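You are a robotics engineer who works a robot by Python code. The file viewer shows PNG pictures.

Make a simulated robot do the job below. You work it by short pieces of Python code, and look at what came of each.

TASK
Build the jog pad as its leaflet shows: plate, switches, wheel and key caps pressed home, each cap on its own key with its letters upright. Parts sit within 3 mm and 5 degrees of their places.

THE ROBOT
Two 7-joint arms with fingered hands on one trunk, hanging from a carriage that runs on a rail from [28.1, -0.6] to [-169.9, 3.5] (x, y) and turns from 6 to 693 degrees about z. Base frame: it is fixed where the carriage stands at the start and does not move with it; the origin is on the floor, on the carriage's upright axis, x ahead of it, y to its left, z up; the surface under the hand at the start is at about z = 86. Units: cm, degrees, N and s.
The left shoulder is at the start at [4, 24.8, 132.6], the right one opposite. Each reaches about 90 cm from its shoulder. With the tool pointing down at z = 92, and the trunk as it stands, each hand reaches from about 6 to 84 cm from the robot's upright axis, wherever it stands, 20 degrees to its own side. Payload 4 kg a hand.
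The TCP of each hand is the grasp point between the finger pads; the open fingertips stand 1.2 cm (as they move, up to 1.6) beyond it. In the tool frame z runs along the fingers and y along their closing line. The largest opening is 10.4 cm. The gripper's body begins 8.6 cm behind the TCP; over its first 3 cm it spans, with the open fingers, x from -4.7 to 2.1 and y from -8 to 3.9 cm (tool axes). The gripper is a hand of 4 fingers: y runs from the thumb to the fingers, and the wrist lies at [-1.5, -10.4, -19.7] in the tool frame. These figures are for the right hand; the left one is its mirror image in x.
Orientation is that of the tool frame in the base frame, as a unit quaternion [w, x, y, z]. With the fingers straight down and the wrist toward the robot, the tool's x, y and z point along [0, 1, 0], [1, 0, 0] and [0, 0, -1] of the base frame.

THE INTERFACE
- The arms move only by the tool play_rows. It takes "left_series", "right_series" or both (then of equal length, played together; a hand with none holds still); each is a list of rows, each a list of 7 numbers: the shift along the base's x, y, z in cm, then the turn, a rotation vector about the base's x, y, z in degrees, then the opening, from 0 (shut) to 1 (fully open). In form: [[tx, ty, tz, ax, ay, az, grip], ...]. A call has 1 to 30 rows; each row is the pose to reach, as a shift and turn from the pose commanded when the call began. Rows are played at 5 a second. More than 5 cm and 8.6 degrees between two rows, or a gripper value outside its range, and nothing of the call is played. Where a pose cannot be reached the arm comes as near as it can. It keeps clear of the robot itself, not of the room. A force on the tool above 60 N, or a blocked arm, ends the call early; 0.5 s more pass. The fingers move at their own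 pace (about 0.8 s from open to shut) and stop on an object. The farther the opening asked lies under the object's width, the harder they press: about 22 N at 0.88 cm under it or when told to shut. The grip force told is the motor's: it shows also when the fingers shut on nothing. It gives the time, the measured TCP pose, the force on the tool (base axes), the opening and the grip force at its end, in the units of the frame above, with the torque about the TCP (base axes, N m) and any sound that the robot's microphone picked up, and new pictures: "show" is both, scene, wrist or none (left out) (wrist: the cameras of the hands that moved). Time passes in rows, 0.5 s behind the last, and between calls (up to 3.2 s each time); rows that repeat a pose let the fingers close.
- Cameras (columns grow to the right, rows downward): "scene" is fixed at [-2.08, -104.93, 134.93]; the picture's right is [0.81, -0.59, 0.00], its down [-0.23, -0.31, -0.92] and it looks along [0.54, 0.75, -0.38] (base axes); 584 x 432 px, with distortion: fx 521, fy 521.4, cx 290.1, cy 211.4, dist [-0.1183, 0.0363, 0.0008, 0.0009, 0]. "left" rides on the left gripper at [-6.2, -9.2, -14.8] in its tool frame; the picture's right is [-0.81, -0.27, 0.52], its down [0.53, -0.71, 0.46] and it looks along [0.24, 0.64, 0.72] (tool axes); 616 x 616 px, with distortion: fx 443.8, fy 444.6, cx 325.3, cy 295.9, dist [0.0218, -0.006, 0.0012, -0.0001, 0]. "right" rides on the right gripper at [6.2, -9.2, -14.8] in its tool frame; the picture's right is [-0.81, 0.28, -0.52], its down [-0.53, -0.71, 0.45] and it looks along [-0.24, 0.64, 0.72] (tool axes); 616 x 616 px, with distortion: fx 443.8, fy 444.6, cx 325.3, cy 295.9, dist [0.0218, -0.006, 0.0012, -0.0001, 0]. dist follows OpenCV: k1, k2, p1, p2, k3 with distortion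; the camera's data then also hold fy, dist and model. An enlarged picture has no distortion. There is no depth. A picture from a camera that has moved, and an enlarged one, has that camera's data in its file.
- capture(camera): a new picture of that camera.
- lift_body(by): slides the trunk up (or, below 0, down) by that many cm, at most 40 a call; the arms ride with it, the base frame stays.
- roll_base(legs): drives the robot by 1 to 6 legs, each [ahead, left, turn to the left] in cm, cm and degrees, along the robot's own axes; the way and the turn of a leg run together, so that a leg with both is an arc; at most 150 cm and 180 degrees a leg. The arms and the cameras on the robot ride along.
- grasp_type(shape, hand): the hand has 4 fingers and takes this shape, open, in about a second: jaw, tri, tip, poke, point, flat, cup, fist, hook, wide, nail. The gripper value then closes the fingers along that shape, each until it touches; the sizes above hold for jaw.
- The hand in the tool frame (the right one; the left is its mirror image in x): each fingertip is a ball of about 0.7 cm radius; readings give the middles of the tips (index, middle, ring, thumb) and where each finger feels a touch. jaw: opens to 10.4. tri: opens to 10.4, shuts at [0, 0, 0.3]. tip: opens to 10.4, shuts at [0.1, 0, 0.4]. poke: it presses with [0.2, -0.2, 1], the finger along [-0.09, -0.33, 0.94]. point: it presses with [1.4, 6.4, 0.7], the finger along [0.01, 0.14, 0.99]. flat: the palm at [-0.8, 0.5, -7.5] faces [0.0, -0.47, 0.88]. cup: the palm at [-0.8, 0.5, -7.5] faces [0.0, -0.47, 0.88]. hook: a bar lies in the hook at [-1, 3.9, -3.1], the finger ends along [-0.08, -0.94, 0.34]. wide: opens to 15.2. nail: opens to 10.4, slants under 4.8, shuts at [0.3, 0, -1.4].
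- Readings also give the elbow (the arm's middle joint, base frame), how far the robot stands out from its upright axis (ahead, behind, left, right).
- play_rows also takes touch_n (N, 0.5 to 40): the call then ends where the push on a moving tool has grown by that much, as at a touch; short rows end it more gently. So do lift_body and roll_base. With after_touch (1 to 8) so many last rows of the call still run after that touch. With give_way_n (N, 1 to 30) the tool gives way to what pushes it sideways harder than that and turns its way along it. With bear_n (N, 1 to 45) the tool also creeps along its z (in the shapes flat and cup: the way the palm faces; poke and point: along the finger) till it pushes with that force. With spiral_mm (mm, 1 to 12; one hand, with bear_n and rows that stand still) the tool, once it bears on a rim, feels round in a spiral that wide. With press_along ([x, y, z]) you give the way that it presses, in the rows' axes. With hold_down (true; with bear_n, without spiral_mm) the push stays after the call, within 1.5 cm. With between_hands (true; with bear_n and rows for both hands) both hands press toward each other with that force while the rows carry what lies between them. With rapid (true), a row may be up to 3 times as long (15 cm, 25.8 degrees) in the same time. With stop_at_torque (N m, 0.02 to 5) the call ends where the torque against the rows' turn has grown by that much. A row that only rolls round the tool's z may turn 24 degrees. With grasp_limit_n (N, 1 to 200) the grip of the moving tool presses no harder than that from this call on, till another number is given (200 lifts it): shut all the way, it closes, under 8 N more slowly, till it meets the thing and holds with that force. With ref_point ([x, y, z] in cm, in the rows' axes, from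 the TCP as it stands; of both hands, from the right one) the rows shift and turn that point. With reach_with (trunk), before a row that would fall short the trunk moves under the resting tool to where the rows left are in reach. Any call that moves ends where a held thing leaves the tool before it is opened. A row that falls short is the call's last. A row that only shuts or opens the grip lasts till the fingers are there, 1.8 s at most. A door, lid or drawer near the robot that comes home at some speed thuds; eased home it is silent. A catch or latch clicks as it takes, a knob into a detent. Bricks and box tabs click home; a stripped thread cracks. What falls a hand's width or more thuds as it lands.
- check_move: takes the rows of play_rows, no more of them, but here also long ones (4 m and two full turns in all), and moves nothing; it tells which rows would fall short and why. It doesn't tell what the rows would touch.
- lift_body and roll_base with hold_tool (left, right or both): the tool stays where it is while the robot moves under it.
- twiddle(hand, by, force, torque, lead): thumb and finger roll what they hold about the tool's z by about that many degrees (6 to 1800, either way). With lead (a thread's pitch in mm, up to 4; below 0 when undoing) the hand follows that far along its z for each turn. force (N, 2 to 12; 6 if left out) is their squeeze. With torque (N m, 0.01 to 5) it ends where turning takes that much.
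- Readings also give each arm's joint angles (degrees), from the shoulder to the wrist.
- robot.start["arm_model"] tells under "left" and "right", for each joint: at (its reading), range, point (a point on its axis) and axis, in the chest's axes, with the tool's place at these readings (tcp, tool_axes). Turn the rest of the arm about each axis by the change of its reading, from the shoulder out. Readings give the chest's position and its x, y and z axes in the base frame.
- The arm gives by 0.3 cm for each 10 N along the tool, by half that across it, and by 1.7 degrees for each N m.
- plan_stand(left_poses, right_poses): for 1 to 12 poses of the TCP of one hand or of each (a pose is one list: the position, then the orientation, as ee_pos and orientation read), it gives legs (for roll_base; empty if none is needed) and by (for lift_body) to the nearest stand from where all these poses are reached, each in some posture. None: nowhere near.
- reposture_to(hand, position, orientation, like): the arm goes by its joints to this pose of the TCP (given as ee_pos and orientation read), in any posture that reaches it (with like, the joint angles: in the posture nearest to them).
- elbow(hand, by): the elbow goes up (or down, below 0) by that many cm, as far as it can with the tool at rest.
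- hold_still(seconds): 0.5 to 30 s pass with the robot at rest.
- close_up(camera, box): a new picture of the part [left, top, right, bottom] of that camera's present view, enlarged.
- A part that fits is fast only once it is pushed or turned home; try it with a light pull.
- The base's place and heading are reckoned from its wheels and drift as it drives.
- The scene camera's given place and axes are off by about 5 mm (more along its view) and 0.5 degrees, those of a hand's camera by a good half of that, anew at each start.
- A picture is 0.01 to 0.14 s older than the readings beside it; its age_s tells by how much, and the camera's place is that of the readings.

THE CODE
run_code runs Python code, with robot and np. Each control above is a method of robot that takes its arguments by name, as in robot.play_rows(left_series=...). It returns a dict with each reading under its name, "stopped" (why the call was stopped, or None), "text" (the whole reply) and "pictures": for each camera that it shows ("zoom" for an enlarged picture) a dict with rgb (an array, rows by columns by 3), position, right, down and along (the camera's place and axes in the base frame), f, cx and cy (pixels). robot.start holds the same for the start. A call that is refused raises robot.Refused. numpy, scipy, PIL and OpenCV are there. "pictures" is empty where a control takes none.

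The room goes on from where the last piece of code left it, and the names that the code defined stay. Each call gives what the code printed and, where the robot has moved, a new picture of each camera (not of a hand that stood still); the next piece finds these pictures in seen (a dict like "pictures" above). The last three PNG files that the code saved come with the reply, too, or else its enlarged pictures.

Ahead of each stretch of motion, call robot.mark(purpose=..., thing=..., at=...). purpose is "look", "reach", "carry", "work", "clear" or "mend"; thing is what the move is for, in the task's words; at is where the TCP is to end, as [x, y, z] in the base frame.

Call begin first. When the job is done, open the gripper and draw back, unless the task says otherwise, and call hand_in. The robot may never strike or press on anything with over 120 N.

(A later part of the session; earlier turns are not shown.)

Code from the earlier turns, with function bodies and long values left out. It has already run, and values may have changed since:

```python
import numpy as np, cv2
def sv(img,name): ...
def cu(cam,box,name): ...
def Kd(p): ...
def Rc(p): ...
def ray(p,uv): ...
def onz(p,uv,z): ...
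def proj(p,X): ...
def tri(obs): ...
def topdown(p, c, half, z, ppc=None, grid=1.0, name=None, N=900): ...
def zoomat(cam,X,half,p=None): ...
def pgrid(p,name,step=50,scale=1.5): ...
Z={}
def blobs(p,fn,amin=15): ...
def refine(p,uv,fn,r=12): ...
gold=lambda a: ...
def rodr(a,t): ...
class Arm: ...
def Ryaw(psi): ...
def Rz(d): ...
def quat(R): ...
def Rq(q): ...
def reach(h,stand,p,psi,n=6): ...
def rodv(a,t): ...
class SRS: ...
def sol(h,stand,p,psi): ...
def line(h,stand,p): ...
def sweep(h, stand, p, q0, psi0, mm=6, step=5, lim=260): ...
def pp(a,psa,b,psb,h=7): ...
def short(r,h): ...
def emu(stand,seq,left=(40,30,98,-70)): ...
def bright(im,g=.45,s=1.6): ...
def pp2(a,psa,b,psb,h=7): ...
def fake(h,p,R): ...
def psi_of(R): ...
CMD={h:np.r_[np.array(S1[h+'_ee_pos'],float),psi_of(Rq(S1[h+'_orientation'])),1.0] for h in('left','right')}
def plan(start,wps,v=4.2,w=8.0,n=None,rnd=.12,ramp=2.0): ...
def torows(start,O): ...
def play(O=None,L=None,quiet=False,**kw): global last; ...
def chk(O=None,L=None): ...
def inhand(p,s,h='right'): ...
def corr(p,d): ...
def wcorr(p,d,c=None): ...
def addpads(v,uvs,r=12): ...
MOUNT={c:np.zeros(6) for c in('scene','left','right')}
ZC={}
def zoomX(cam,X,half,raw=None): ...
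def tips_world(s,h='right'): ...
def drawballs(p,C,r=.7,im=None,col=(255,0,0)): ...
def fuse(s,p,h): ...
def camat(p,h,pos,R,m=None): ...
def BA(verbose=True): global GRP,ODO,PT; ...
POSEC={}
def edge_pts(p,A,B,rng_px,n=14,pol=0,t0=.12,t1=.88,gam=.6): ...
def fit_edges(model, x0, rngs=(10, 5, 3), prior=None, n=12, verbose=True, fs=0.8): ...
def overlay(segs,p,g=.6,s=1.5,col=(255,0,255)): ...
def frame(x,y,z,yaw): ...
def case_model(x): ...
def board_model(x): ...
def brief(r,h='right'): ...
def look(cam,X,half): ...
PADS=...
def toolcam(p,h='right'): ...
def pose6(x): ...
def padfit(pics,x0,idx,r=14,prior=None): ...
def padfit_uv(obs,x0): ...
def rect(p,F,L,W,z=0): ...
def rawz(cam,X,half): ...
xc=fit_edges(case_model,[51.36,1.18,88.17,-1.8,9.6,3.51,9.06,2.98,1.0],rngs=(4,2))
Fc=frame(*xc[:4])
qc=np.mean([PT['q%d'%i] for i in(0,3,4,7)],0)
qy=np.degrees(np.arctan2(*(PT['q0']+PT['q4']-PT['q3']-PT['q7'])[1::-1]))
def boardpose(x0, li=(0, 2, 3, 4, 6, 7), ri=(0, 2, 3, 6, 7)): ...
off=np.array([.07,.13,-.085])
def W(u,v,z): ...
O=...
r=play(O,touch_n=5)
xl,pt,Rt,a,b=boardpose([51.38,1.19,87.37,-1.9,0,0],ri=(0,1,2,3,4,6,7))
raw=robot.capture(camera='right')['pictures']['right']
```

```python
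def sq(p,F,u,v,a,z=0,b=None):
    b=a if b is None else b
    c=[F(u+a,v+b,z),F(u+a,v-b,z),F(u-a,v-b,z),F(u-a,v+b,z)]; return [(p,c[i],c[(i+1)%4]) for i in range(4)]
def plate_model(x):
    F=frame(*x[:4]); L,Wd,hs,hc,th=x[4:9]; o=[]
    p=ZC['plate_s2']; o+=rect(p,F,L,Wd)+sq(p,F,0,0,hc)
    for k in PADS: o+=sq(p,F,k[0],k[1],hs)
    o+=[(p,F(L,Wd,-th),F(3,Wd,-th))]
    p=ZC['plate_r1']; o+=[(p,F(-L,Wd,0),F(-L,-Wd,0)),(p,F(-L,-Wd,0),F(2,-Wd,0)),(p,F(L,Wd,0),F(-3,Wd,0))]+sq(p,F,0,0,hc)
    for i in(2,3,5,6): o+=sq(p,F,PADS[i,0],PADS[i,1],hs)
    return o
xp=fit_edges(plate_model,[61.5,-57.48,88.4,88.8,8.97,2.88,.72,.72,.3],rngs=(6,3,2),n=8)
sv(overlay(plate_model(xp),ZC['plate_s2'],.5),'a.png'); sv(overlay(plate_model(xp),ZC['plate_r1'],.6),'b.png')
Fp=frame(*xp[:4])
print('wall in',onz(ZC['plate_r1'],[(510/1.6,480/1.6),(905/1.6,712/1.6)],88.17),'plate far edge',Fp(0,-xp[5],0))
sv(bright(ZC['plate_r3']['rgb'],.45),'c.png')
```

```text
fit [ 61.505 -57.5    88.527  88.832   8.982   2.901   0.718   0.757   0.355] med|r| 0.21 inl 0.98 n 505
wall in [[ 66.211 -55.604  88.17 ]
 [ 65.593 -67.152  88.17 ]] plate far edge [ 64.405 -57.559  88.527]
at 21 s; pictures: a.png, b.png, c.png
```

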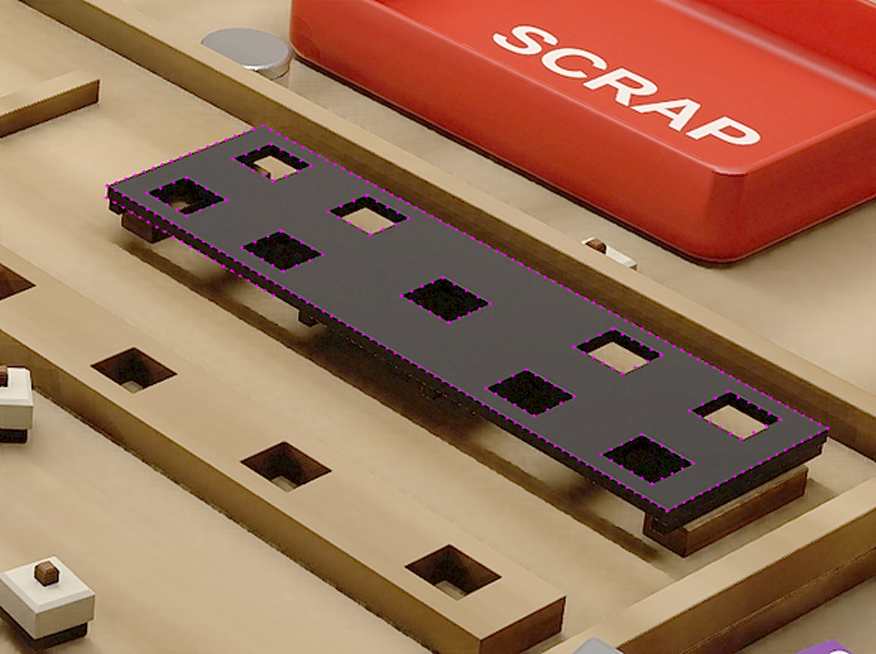

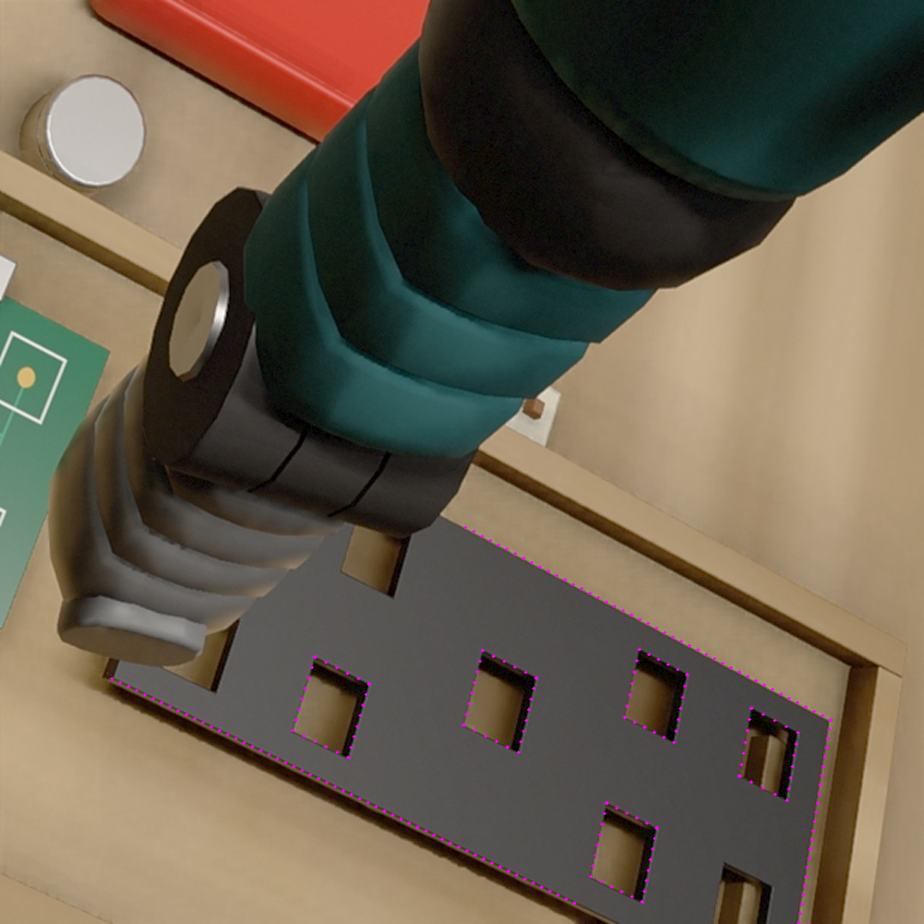

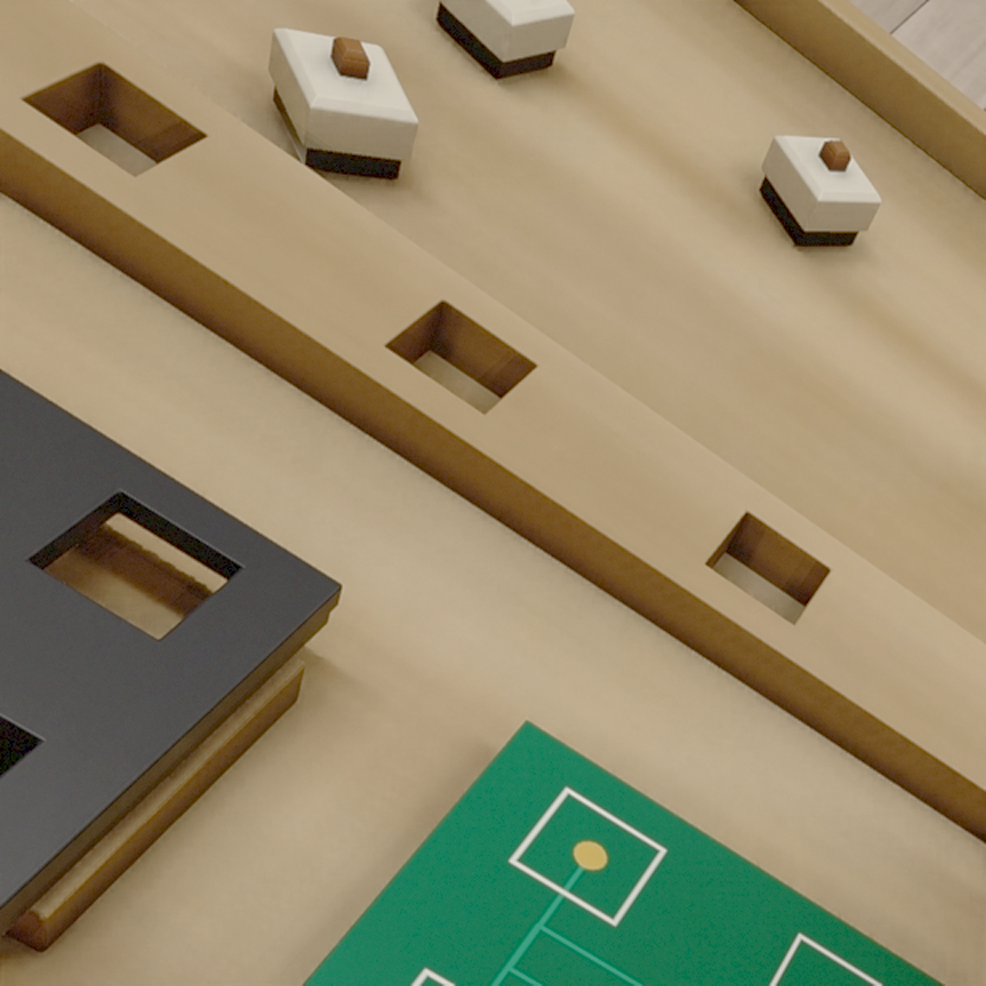

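```python
c=CMD['right']
robot.mark(purpose='reach',thing='plate',at=[61.45,-57.5,88.65])
O=plan(c,[(c[0],c[1]-.2,92,c[3],.8),(c[0]+1,c[1]-4,93.3,c[3]-5,.78),(61.1,-55.5,93.3,2,.62),(61.42,-57.55,92,-1.3,.6),(61.42,-57.55,90.6,-1.3,.6)],v=4.4,ramp=2.5)
print(len(O)); print(O[:4])
if chk(np.vstack([O[1::2],[61.4,-57.5,88.6,-1.2,.6],[61.4,-57.5,92.5,-1.2,.6],[56,-28,92.5,44,.6],[51.4,1.2,92.5,88,.6],[51.4,1.2,88.3,88,.6]])):
    r=play(O); print(r['right_fingertips'])
    a=look('right',[61.5,-57.5,88.5],9); sv(bright(a['rgb'],.55),'a.png')
```

```text
18
[[50.984  2.484 89.556 88.281  0.811]
 [51.22   1.46  91.778 87.084  0.797]
 [52.039 -2.095 93.142 82.236  0.779]
 [52.773 -6.191 93.299 76.16   0.766]]
t 25.4 stop None | pos [61.3, -57.45, 90.42] psi -1.13 tilt [-0.24  0.25] | F [-0.1, -0.5, 0.3] M [0.0, 0.01, 0.0] | w 6.45 gf 0.1 | q [-11.1, 89.5, -34.6, 93.1, 63.1, -8.4, 27.7] | cmd [ 61.42 -57.55  90.6   -1.3    0.6 ]
[[0.75, 3.92, 0.35], [-0.82, 3.98, 0.43], [-2.46, -0.75, -5.7], [-0.01, -3.94, 0.27]]
at 25 s; pictures: scene, right, a.png
```

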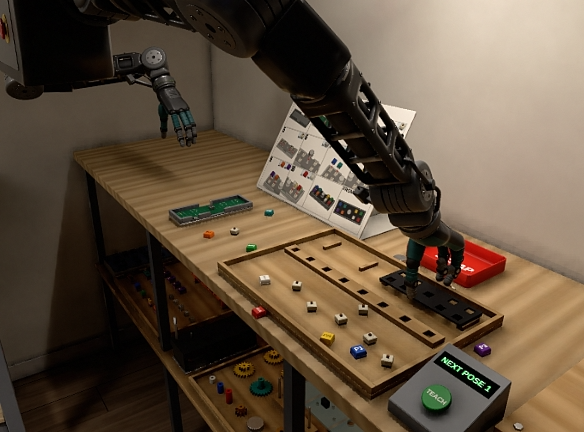

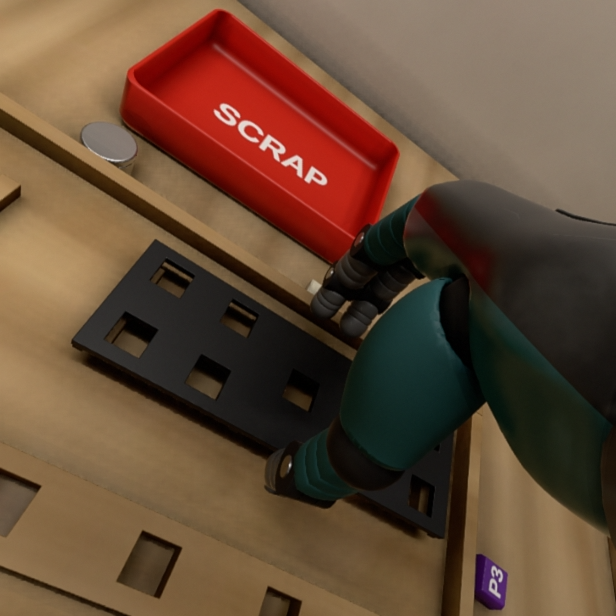

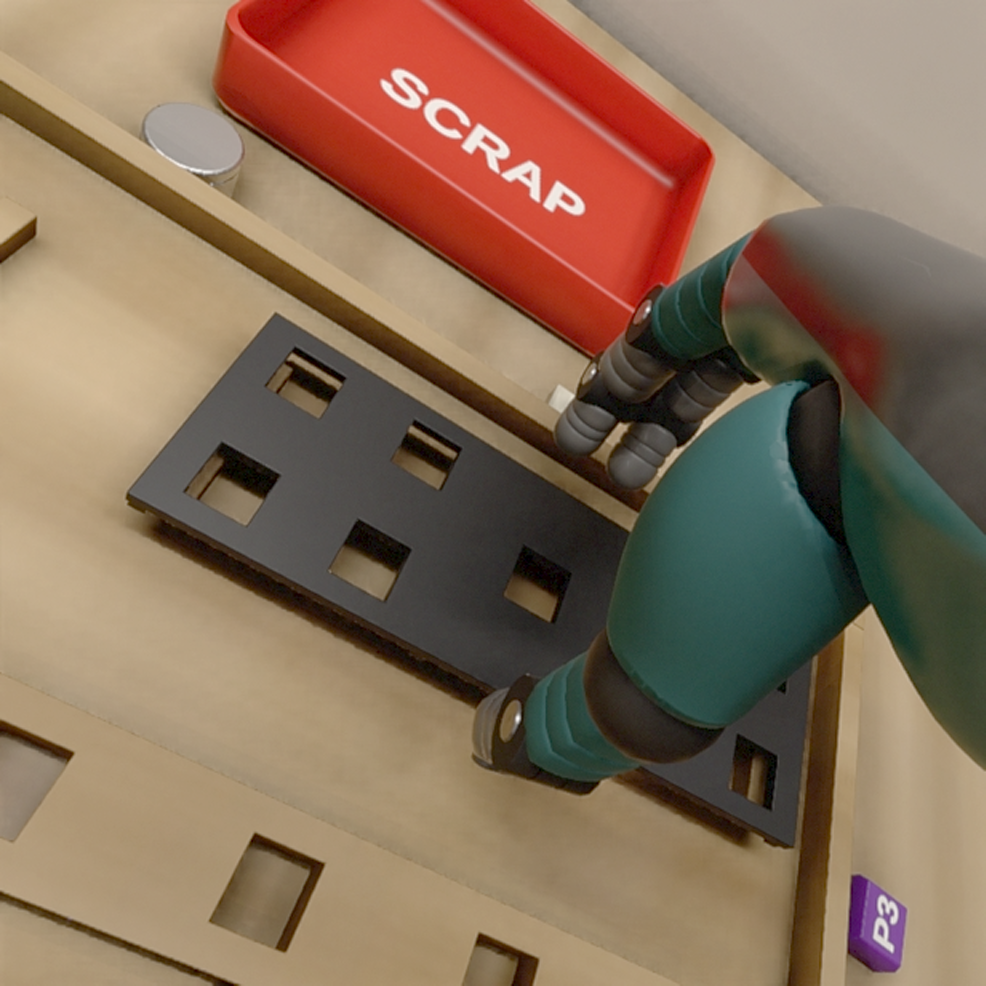

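```python
PL=(8.982,2.901,.718,.757)
def frame6(x):
    o,R=pose6(x); return lambda *v:o+R@np.array(v,float)
def plate_hand(p):
    def m(x):
        F=frame6(x); L,Wd,hs,hc=PL
        o=[(p,F(L,Wd,0),F(L,-Wd,0)),(p,F(L,-Wd,0),F(2.5,-Wd,0)),(p,F(L,Wd,0),F(1.5,Wd,0)),(p,F(-L,Wd,0),F(-L,0.3,0))]+sq(p,F,0,0,hc)[:3:2]+sq(p,F,0,0,hc)[3:]
        for i in(0,1,4,5,7): o+=sq(p,F,PADS[i,0],PADS[i,1],hs)
        return o
    return m
def nowpose():
    raw=robot.capture(camera='right')['pictures']['right']; return fuse(last,raw,'right')
pos,R=nowpose()
x=fit_edges(plate_hand(a),[*xp[:4],0,0],rngs=(10,5,2.5)); sv(overlay(plate_hand(a)(x),a,.55),'a.png')
o,Rb=pose6(x); print('plate in tool',R.T@(o-pos),'yaw rel',x[3]-psi_of(R),'pose',pos,psi_of(R))
Rt=Rz(xp[3])@Rb.T@R; pt=xp[:3]-Rz(xp[3])@Rb.T@(o-pos); print('tcp by plate',pt,psi_of(Rt),np.degrees(Rt[:2,2]))
ZC['W_r5']=look('right',[68.7,-43.8,87.5],2.5); ZC['P3_r5']=look('right',[58,-70.5,87],2.5); ZC['scrap_r5']=look('right',[73,-50,88],8)
sv(bright(np.hstack([ZC['W_r5']['rgb'],ZC['P3_r5']['rgb']]),.7,1),'b.png')
```

```text
fit [ 61.575 -57.594  88.532  88.597   0.352   0.159] med|r| 0.28 inl 0.94 n 324
plate in tool [-0.108  0.224  1.855] yaw rel 89.67454131649973 pose [ 61.361 -57.491  90.389] -1.077949850616125
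tcp by plate [ 61.286 -57.41   90.384] -0.8408716289745776 [-0.082  0.665]
at 25 s; pictures: a.png, b.png
```

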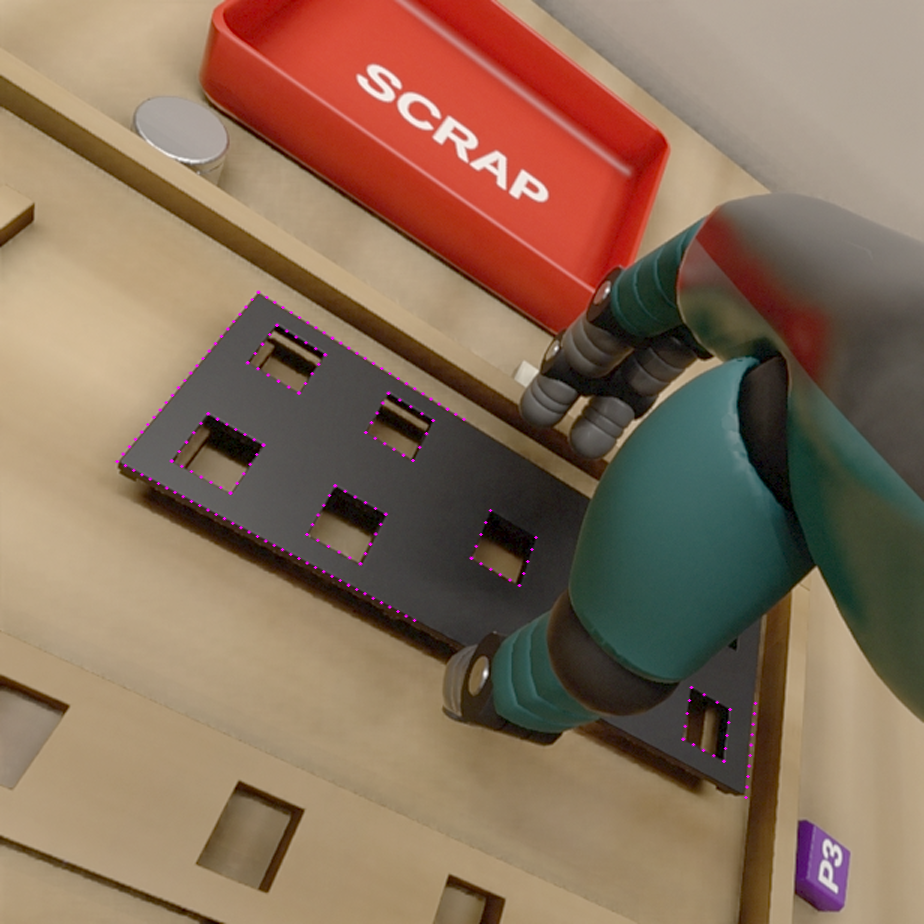

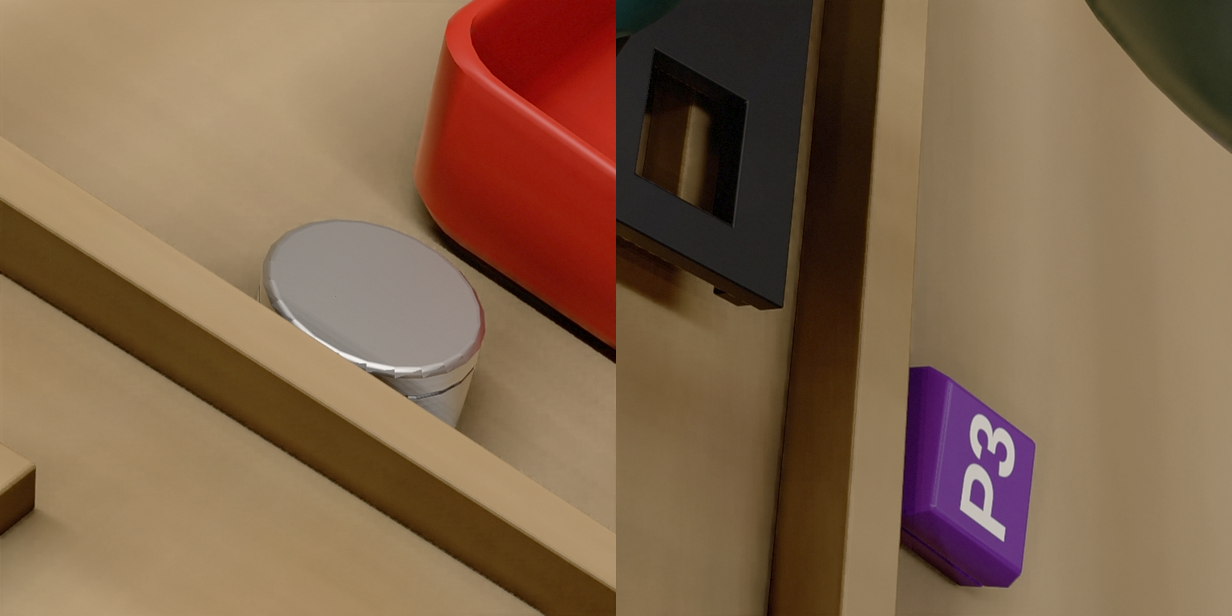

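```python
c=CMD['right'].copy(); t=c+[0.02,-.09,-1.72,-.33,0]
O=np.array([c+(t-c)*s for s in(.3,.65,.9,1)])
r=play(O,touch_n=4)
if not r['stopped']:
    t2=t+[.15,0,0,0,0]; t2[4]=.45
    r=play(np.array([t2,t2,t2]),grasp_limit_n=12); print(r['right_fingertips'])
    a=look('right',[61.5,-57.5,88.5],9); pos,R=nowpose()
    x=fit_edges(plate_hand(a),[*(pos+R@[0,0,.13]),psi_of(R)+90,0,0],rngs=(10,5,2.5)); sv(overlay(plate_hand(a)(x),a,.55),'a.png')
    o,Rb=pose6(x); rel=R.T@(o-pos); dyaw=x[3]-psi_of(R); print('plate in tool',rel,'yaw rel',dyaw,'pose',pos,psi_of(R))
```

```text
t 26.6 stop None | pos [61.35, -57.69, 88.79] psi -1.62 tilt [-0.16  0.16] | F [0.0, -0.6, 0.4] M [-0.01, -0.02, 0.0] | w 6.45 gf 0.0 | q [-9.9, 86.0, -34.9, 90.6, 63.7, -9.3, 24.6] | cmd [ 61.44 -57.64  88.88  -1.63   0.6 ]
t 27.7 stop None | pos [61.56, -57.51, 88.85] psi -1.62 tilt [-0.16  0.16] | F [-1.2, -0.8, 0.1] M [-0.02, -0.01, -0.03] | w 5.35 gf 12.3 | q [-9.6, 85.7, -34.9, 90.5, 64.2, -9.6, 23.9] | cmd [ 61.59 -57.64  88.88  -1.63   0.45]
   > right_touch: [[0.93, 2.84, 0.36], [-0.85, 2.84, 0.4], -, [-0.01, -3.06, 0.39]]
[[0.92, 3.33, 0.35], [-0.92, 3.37, 0.44], [-2.55, -0.72, -5.71], [-0.05, -3.44, 0.27]]
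fit [ 61.487 -57.464  88.563  88.109   0.352  -0.345] med|r| 0.27 inl 0.98 n 323
plate in tool [ 0.099 -0.041  0.271] yaw rel 89.7043792745757 pose [ 61.526 -57.565  88.833] -1.595607424321846
at 28 s; pictures: scene, right, a.png
```

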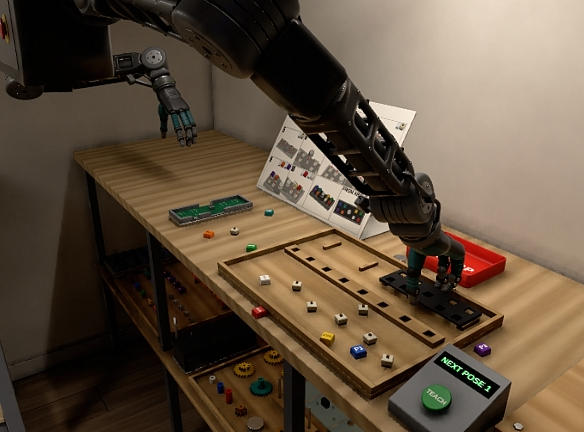

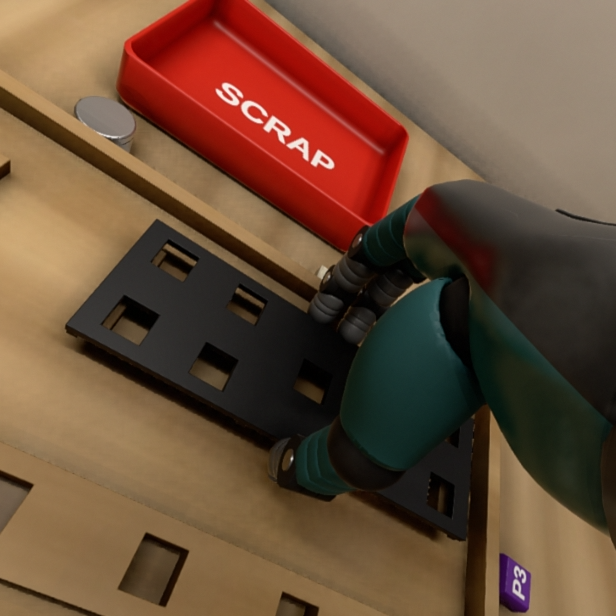

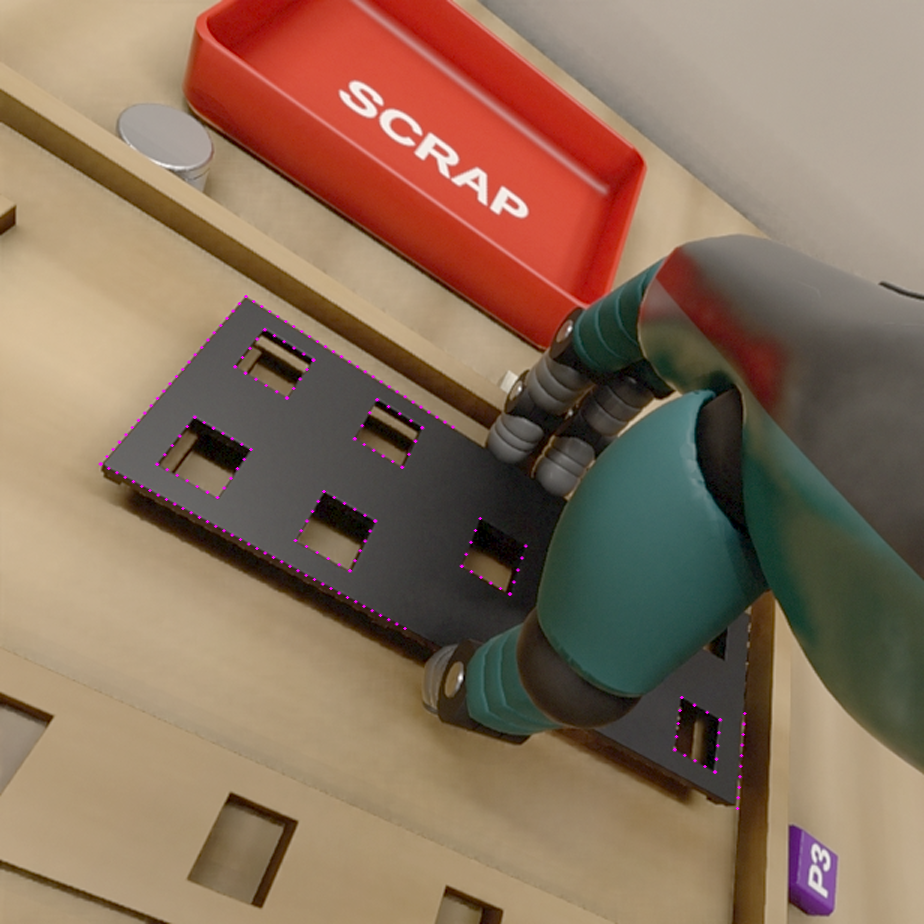

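```python
c=CMD['right'].copy()
o1=c+[-.1,0,0,0,0]; o1[4]=.585; o2=o1+[0,.05,-.27,0,0]; o3=o2+[.1,0,0,0,0]; o3[4]=.45
r=play(np.array([o1,o2,o2,o3,o3,o3]),grasp_limit_n=12); print(r['right_fingertips'])
a=look('right',[61.5,-57.5,88.5],9); pos,R=nowpose()
x=fit_edges(plate_hand(a),[*(pos+R@[0,0,.02]),psi_of(R)+89.8,0,0],rngs=(10,5,2.5)); sv(overlay(plate_hand(a)(x),a,.55),'a.png')
o,Rb=pose6(x); rel=R.T@(o-pos); dyaw=x[3]-psi_of(R); print('plate in tool',rel,'yaw rel',dyaw,'pose',pos,psi_of(R))
```

```text
t 29.4 stop None | pos [61.57, -57.52, 88.39] psi -1.46 tilt [-0.16  0.16] | F [-0.2, 1.1, 0.2] M [0.02, -0.01, -0.04] | w 5.22 gf 11.8 | q [-9.4, 85.0, -34.8, 90.1, 63.7, -9.8, 23.7] | cmd [ 61.59 -57.59  88.61  -1.63   0.45]
   > right_touch: [[0.81, 2.97, 0.38], [-0.81, 2.97, 0.4], -, [-0.02, -2.95, 0.28]]
[[0.86, 3.41, 0.44], [-0.78, 3.33, 0.45], [-2.53, -0.71, -6.13], [0.1, -3.33, 0.31]]
fit [ 61.59  -57.45   88.544  88.351   0.146   0.529] med|r| 0.26 inl 0.96 n 323
plate in tool [ 0.039  0.018 -0.028] yaw rel 89.82475045554632 pose [ 61.571 -57.489  88.515] -1.4734377117222348
at 29 s; pictures: scene, right, a.png
```

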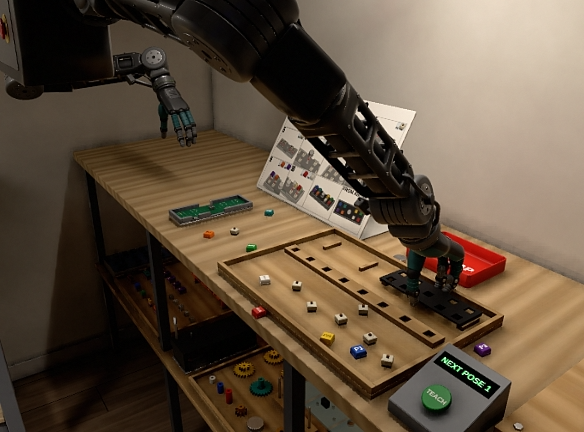

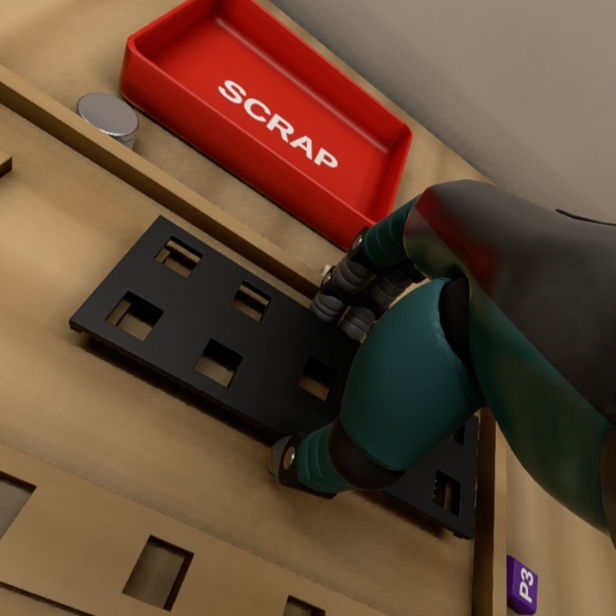

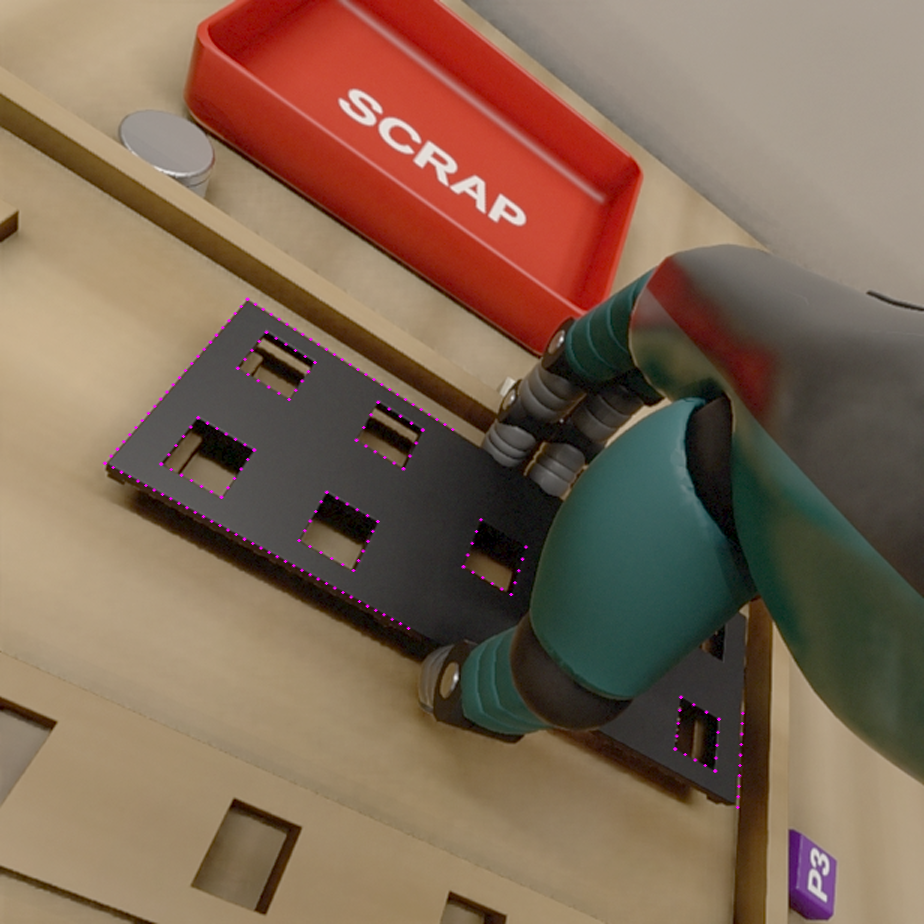

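```python
c=CMD['right'].copy(); g=c[4]
CC=np.array([51.40,1.18]); CY=-1.9
psiT=CY+180-dyaw; pT=np.r_[CC,89.4]-Ryaw(psiT)@rel-[.04,.09,-.1]
O=plan(c,[(c[0],c[1],91.2,c[3],g),(c[0]-.8,c[1]+3,92.3,c[3]+4,g),(pT[0]+.3,pT[1]-2.5,92.5,psiT-3,g),(pT[0],pT[1],92,psiT,g)],v=4.2,ramp=3)
O=np.vstack([O,[pT[0],pT[1],91.0,psiT,g],[pT[0],pT[1],90.0,psiT,g],[*pT,psiT,g]])
print(len(O),O[-7:])
robot.mark(purpose='carry',thing='plate',at=[51.4,1.2,88.4])
if chk(O):
    r=play(O); print(r['right_fingertips'])
    a=look('right',[51.4,1.2,89.4],9); pos,R=nowpose()
    x=fit_edges(plate_hand(a),[*(pos+R@rel),psi_of(R)+dyaw,0,0],rngs=(10,5,2.5)); sv(overlay(plate_hand(a)(x),a,.55),'a.png')
    o,Rb=pose6(x); print('plate in tool',R.T@(o-pos),'yaw rel',x[3]-psi_of(R),'pose',pos,psi_of(R))
    b=look('left',[51.4,1.1,88.8],9); sv(bright(b['rgb'],.6),'b.png')
```

```text
21 [[52.307 -4.983 92.483 79.726  0.45 ]
 [51.763 -1.612 92.367 84.755  0.45 ]
 [51.485  0.402 92.108 87.427  0.45 ]
 [51.398  1.071 92.    88.275  0.45 ]
 [51.398  1.071 91.    88.275  0.45 ]
 [51.398  1.071 90.    88.275  0.45 ]
 [51.398  1.071 89.472 88.275  0.45 ]]
t 34.0 stop None | pos [51.44, 1.25, 89.26] psi 88.05 tilt [-0.35 -0.22] | F [0.4, 0.5, -1.3] M [0.02, 0.0, -0.01] | w 5.21 gf 12.1 | q [19.3, 31.2, -62.3, 110.7, 48.8, -58.5, -29.6] | cmd [51.4   1.07 89.47 88.28  0.45]
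   > right_touch: [[0.89, 2.89, 0.41], [-0.92, 2.94, 0.4], -, [0.04, -2.89, 0.33]]
[[0.82, 3.36, 0.4], [-0.94, 3.34, 0.39], [-2.47, -0.43, -6.61], [0.1, -3.33, 0.31]]
fit [ 51.374   1.219  89.221 177.869   0.964   0.089] med|r| 0.32 inl 0.86 n 319
plate in tool [0.038 0.022 0.066] yaw rel 89.8083400897186 pose [51.412  1.196 89.287] 88.061005199058
at 34 s; pictures: scene, right, a.png, b.png
```

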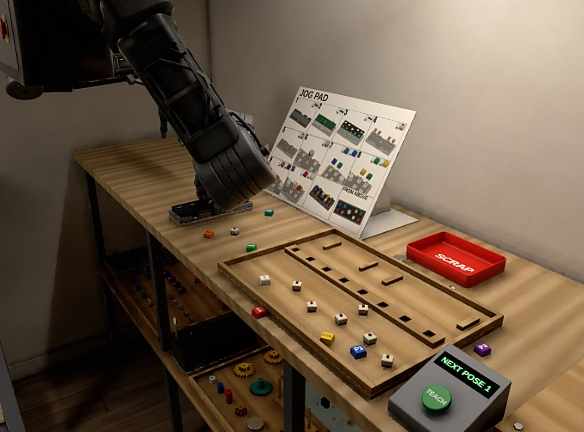

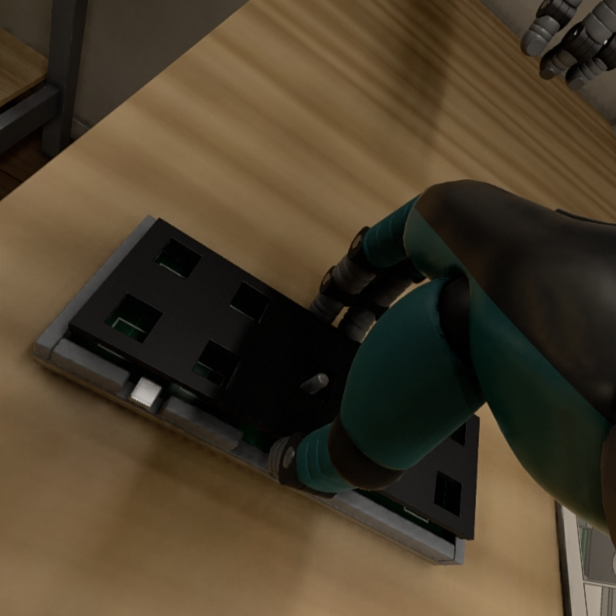

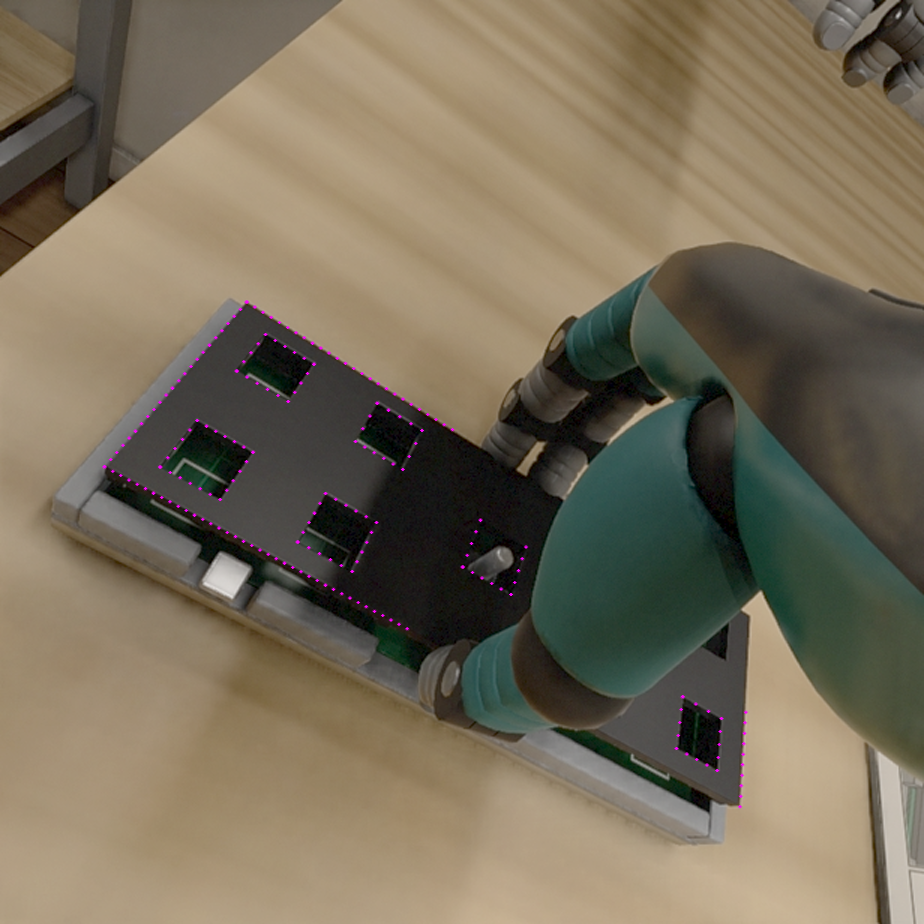

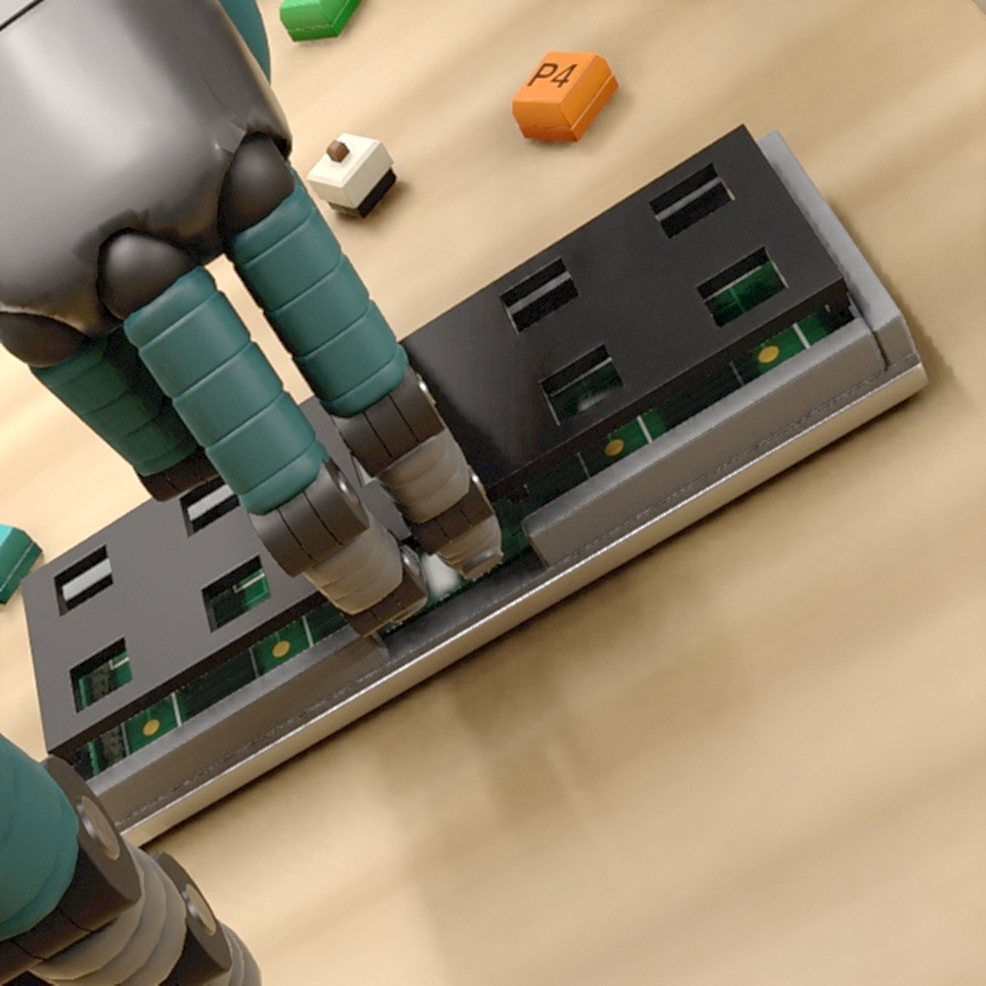

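```python
def plate_left(p,flip=True):
    def m(x):
        F=frame6(x); L,Wd,hs,hc=PL   # x[3] about -1.9
        o=[(p,F(L,Wd,0),F(L,-Wd,0)),(p,F(-L,Wd,0),F(-L,-Wd,0)),(p,F(-L,-Wd,0),F(-.5,-Wd,0)),(p,F(L,-Wd,0),F(5,-Wd,0)),(p,F(L,Wd,0),F(3.5,Wd,0)),(p,F(-L,Wd,0),F(-2.5,Wd,0))]
        for i in(0,2,3,4,5,6,7): o+=sq(p,F,PADS[i,0],PADS[i,1],hs)
        return o
    return m
xL=fit_edges(plate_left(b),[51.37,1.22,89.22,-2.1,-.9,0],rngs=(8,4,2)); sv(overlay(plate_left(b)(xL),b,.55),'a.png')
print('plate in case',Rz(-xc[3])@(xL[:3]-xc[:3]),xL[3]-xc[3])
# camera pose of the right hand from the case outline in the same picture
def case_right(p):
    def m(x):
        F=frame6(x); Lo,Wo,Li,Wi=xc[4:8]
        return [(p,F(-Lo,-Wo,0),F(-Lo,Wo,0)),(p,F(-Li,-Wo,0),F(-6.7,-Wo,0)),(p,F(-Li,-Wi,0),F(-6.7,-Wi,0)),(p,F(-4.7,-Wo,0),F(-2,-Wo,0)),(p,F(-4.7,-Wi,0),F(-2,-Wi,0)),(p,F(3,-Wo,0),F(Li,-Wo,0)),(p,F(3,-Wi,0),F(Li,-Wi,0)),(p,F(Lo,-Wo,0),F(Lo,-1.5,0))]
    return m
xR=fit_edges(case_right(a),[*xc[:4],0,0],rngs=(8,4,2),prior=np.array([.1,.1,.05,.15,.05,.05])); sv(overlay(case_right(a)(xR),a,.55),'b.png')
print('plate in case (right cam)',Rz(-xR[3])@(x[:3]-xR[:3]),x[3]-180-xR[3])
```

```text
fit [51.384  1.286 89.318 -2.074 -0.759 -0.049] med|r| 0.29 inl 0.92 n 408
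plate in case [0.002 0.096 1.139] -0.18529177174906386
fit [51.425  1.165 88.165 -1.915  0.006  0.004] med|r| 0.46 inl 0.95 n 97
plate in case (right cam) [-0.053  0.052  1.056] -0.21579959241190427
at 34 s; pictures: a.png, b.png
```

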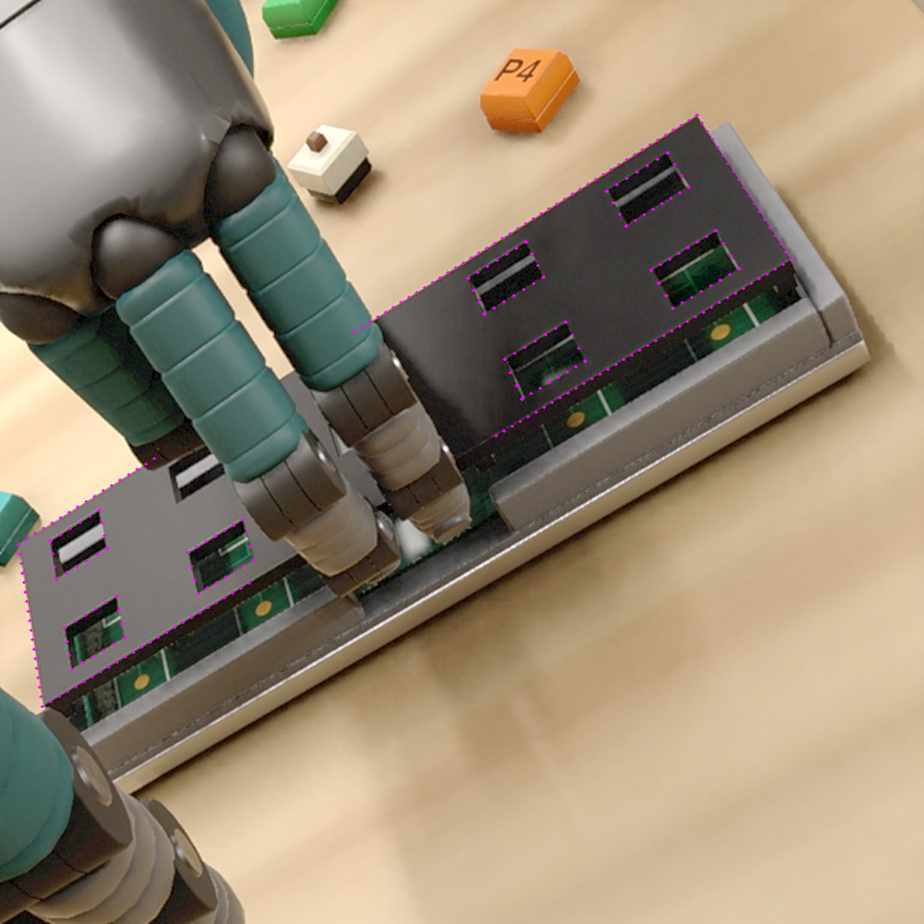

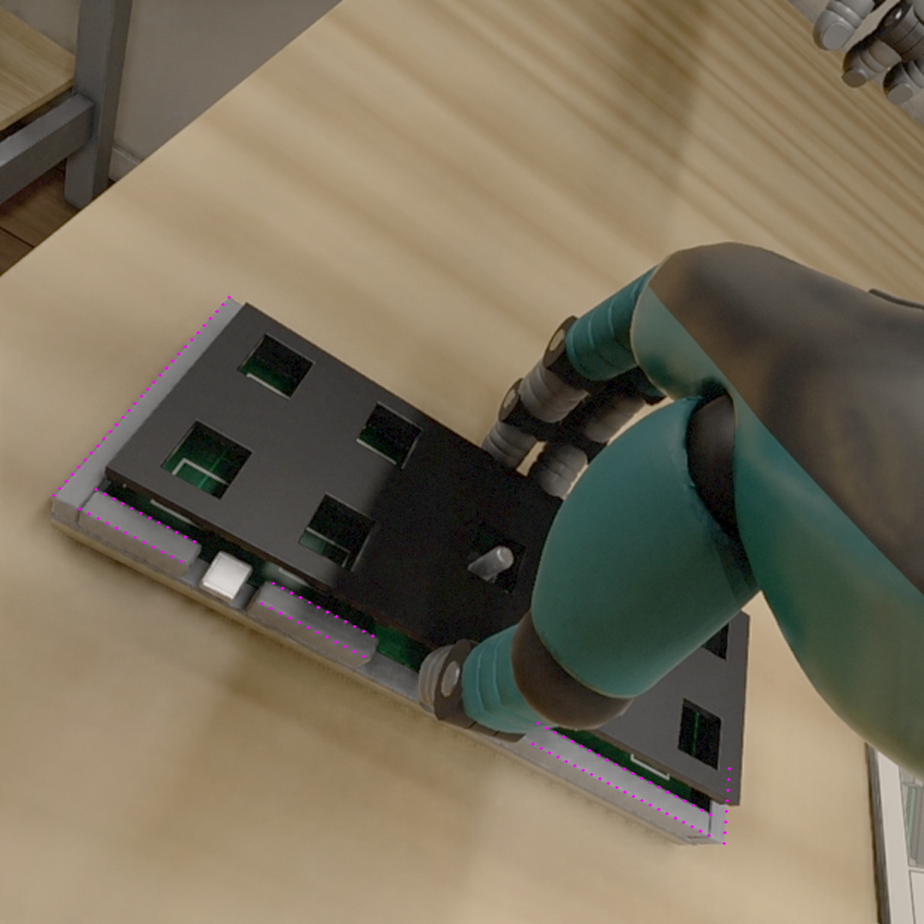

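```python
c=CMD['right'].copy(); t=c+[.025,-.07,0,.2,0]
O=np.array([t+[0,0,-d,0,0] for d in(.15,.35,.55,.75,.95,1.1)])
r=play(O,touch_n=5)
b=look('left',[51.4,1.1,88.5],9); xL=fit_edges(plate_left(b),[51.39,1.2,88.35,-1.9,-.3,0],rngs=(8,4,2)); sv(overlay(plate_left(b)(xL),b,.55),'a.png')
print('plate in case',Rz(-xc[3])@(xL[:3]-xc[:3]),xL[3]-xc[3])
s_=look('scene',[51.4,1.1,88.2],8); sv(bright(s_['rgb'],.5),'b.png')
```

```text
t 35.7 stop stopped in row 6 (right hand): the force on the tool changed by as much as was asked; the commanded pose now lies on the row's line, as far along as the tool got | pos [51.41, 1.06, 88.7] psi 88.40 tilt [-0.23 -0.11] | F [-0.9, 0.2, -0.3] M [-0.01, 0.04, -0.02] | w 5.16 gf 11.7 | q [19.3, 31.3, -62.6, 109.8, 49.3, -57.9, -30.7] | cmd [51.42  1.   88.37 88.48  0.45]
   > right_touch: [[0.79, 2.88, 0.37], [-0.94, 2.93, 0.36], -, [0.01, -2.88, 0.03]]
   > stopped in row 6 (right hand): the force on the tool changed by as much as was asked; the commanded pose now lies on the row's line, as far along as the tool got
fit [51.394  1.764 88.892 -1.986  0.25  -3.768] med|r| 0.46 inl 0.85 n 286
plate in case [-0.004  0.574  0.712] -0.09787940982965138
at 36 s; pictures: scene, right, a.png, b.png
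```

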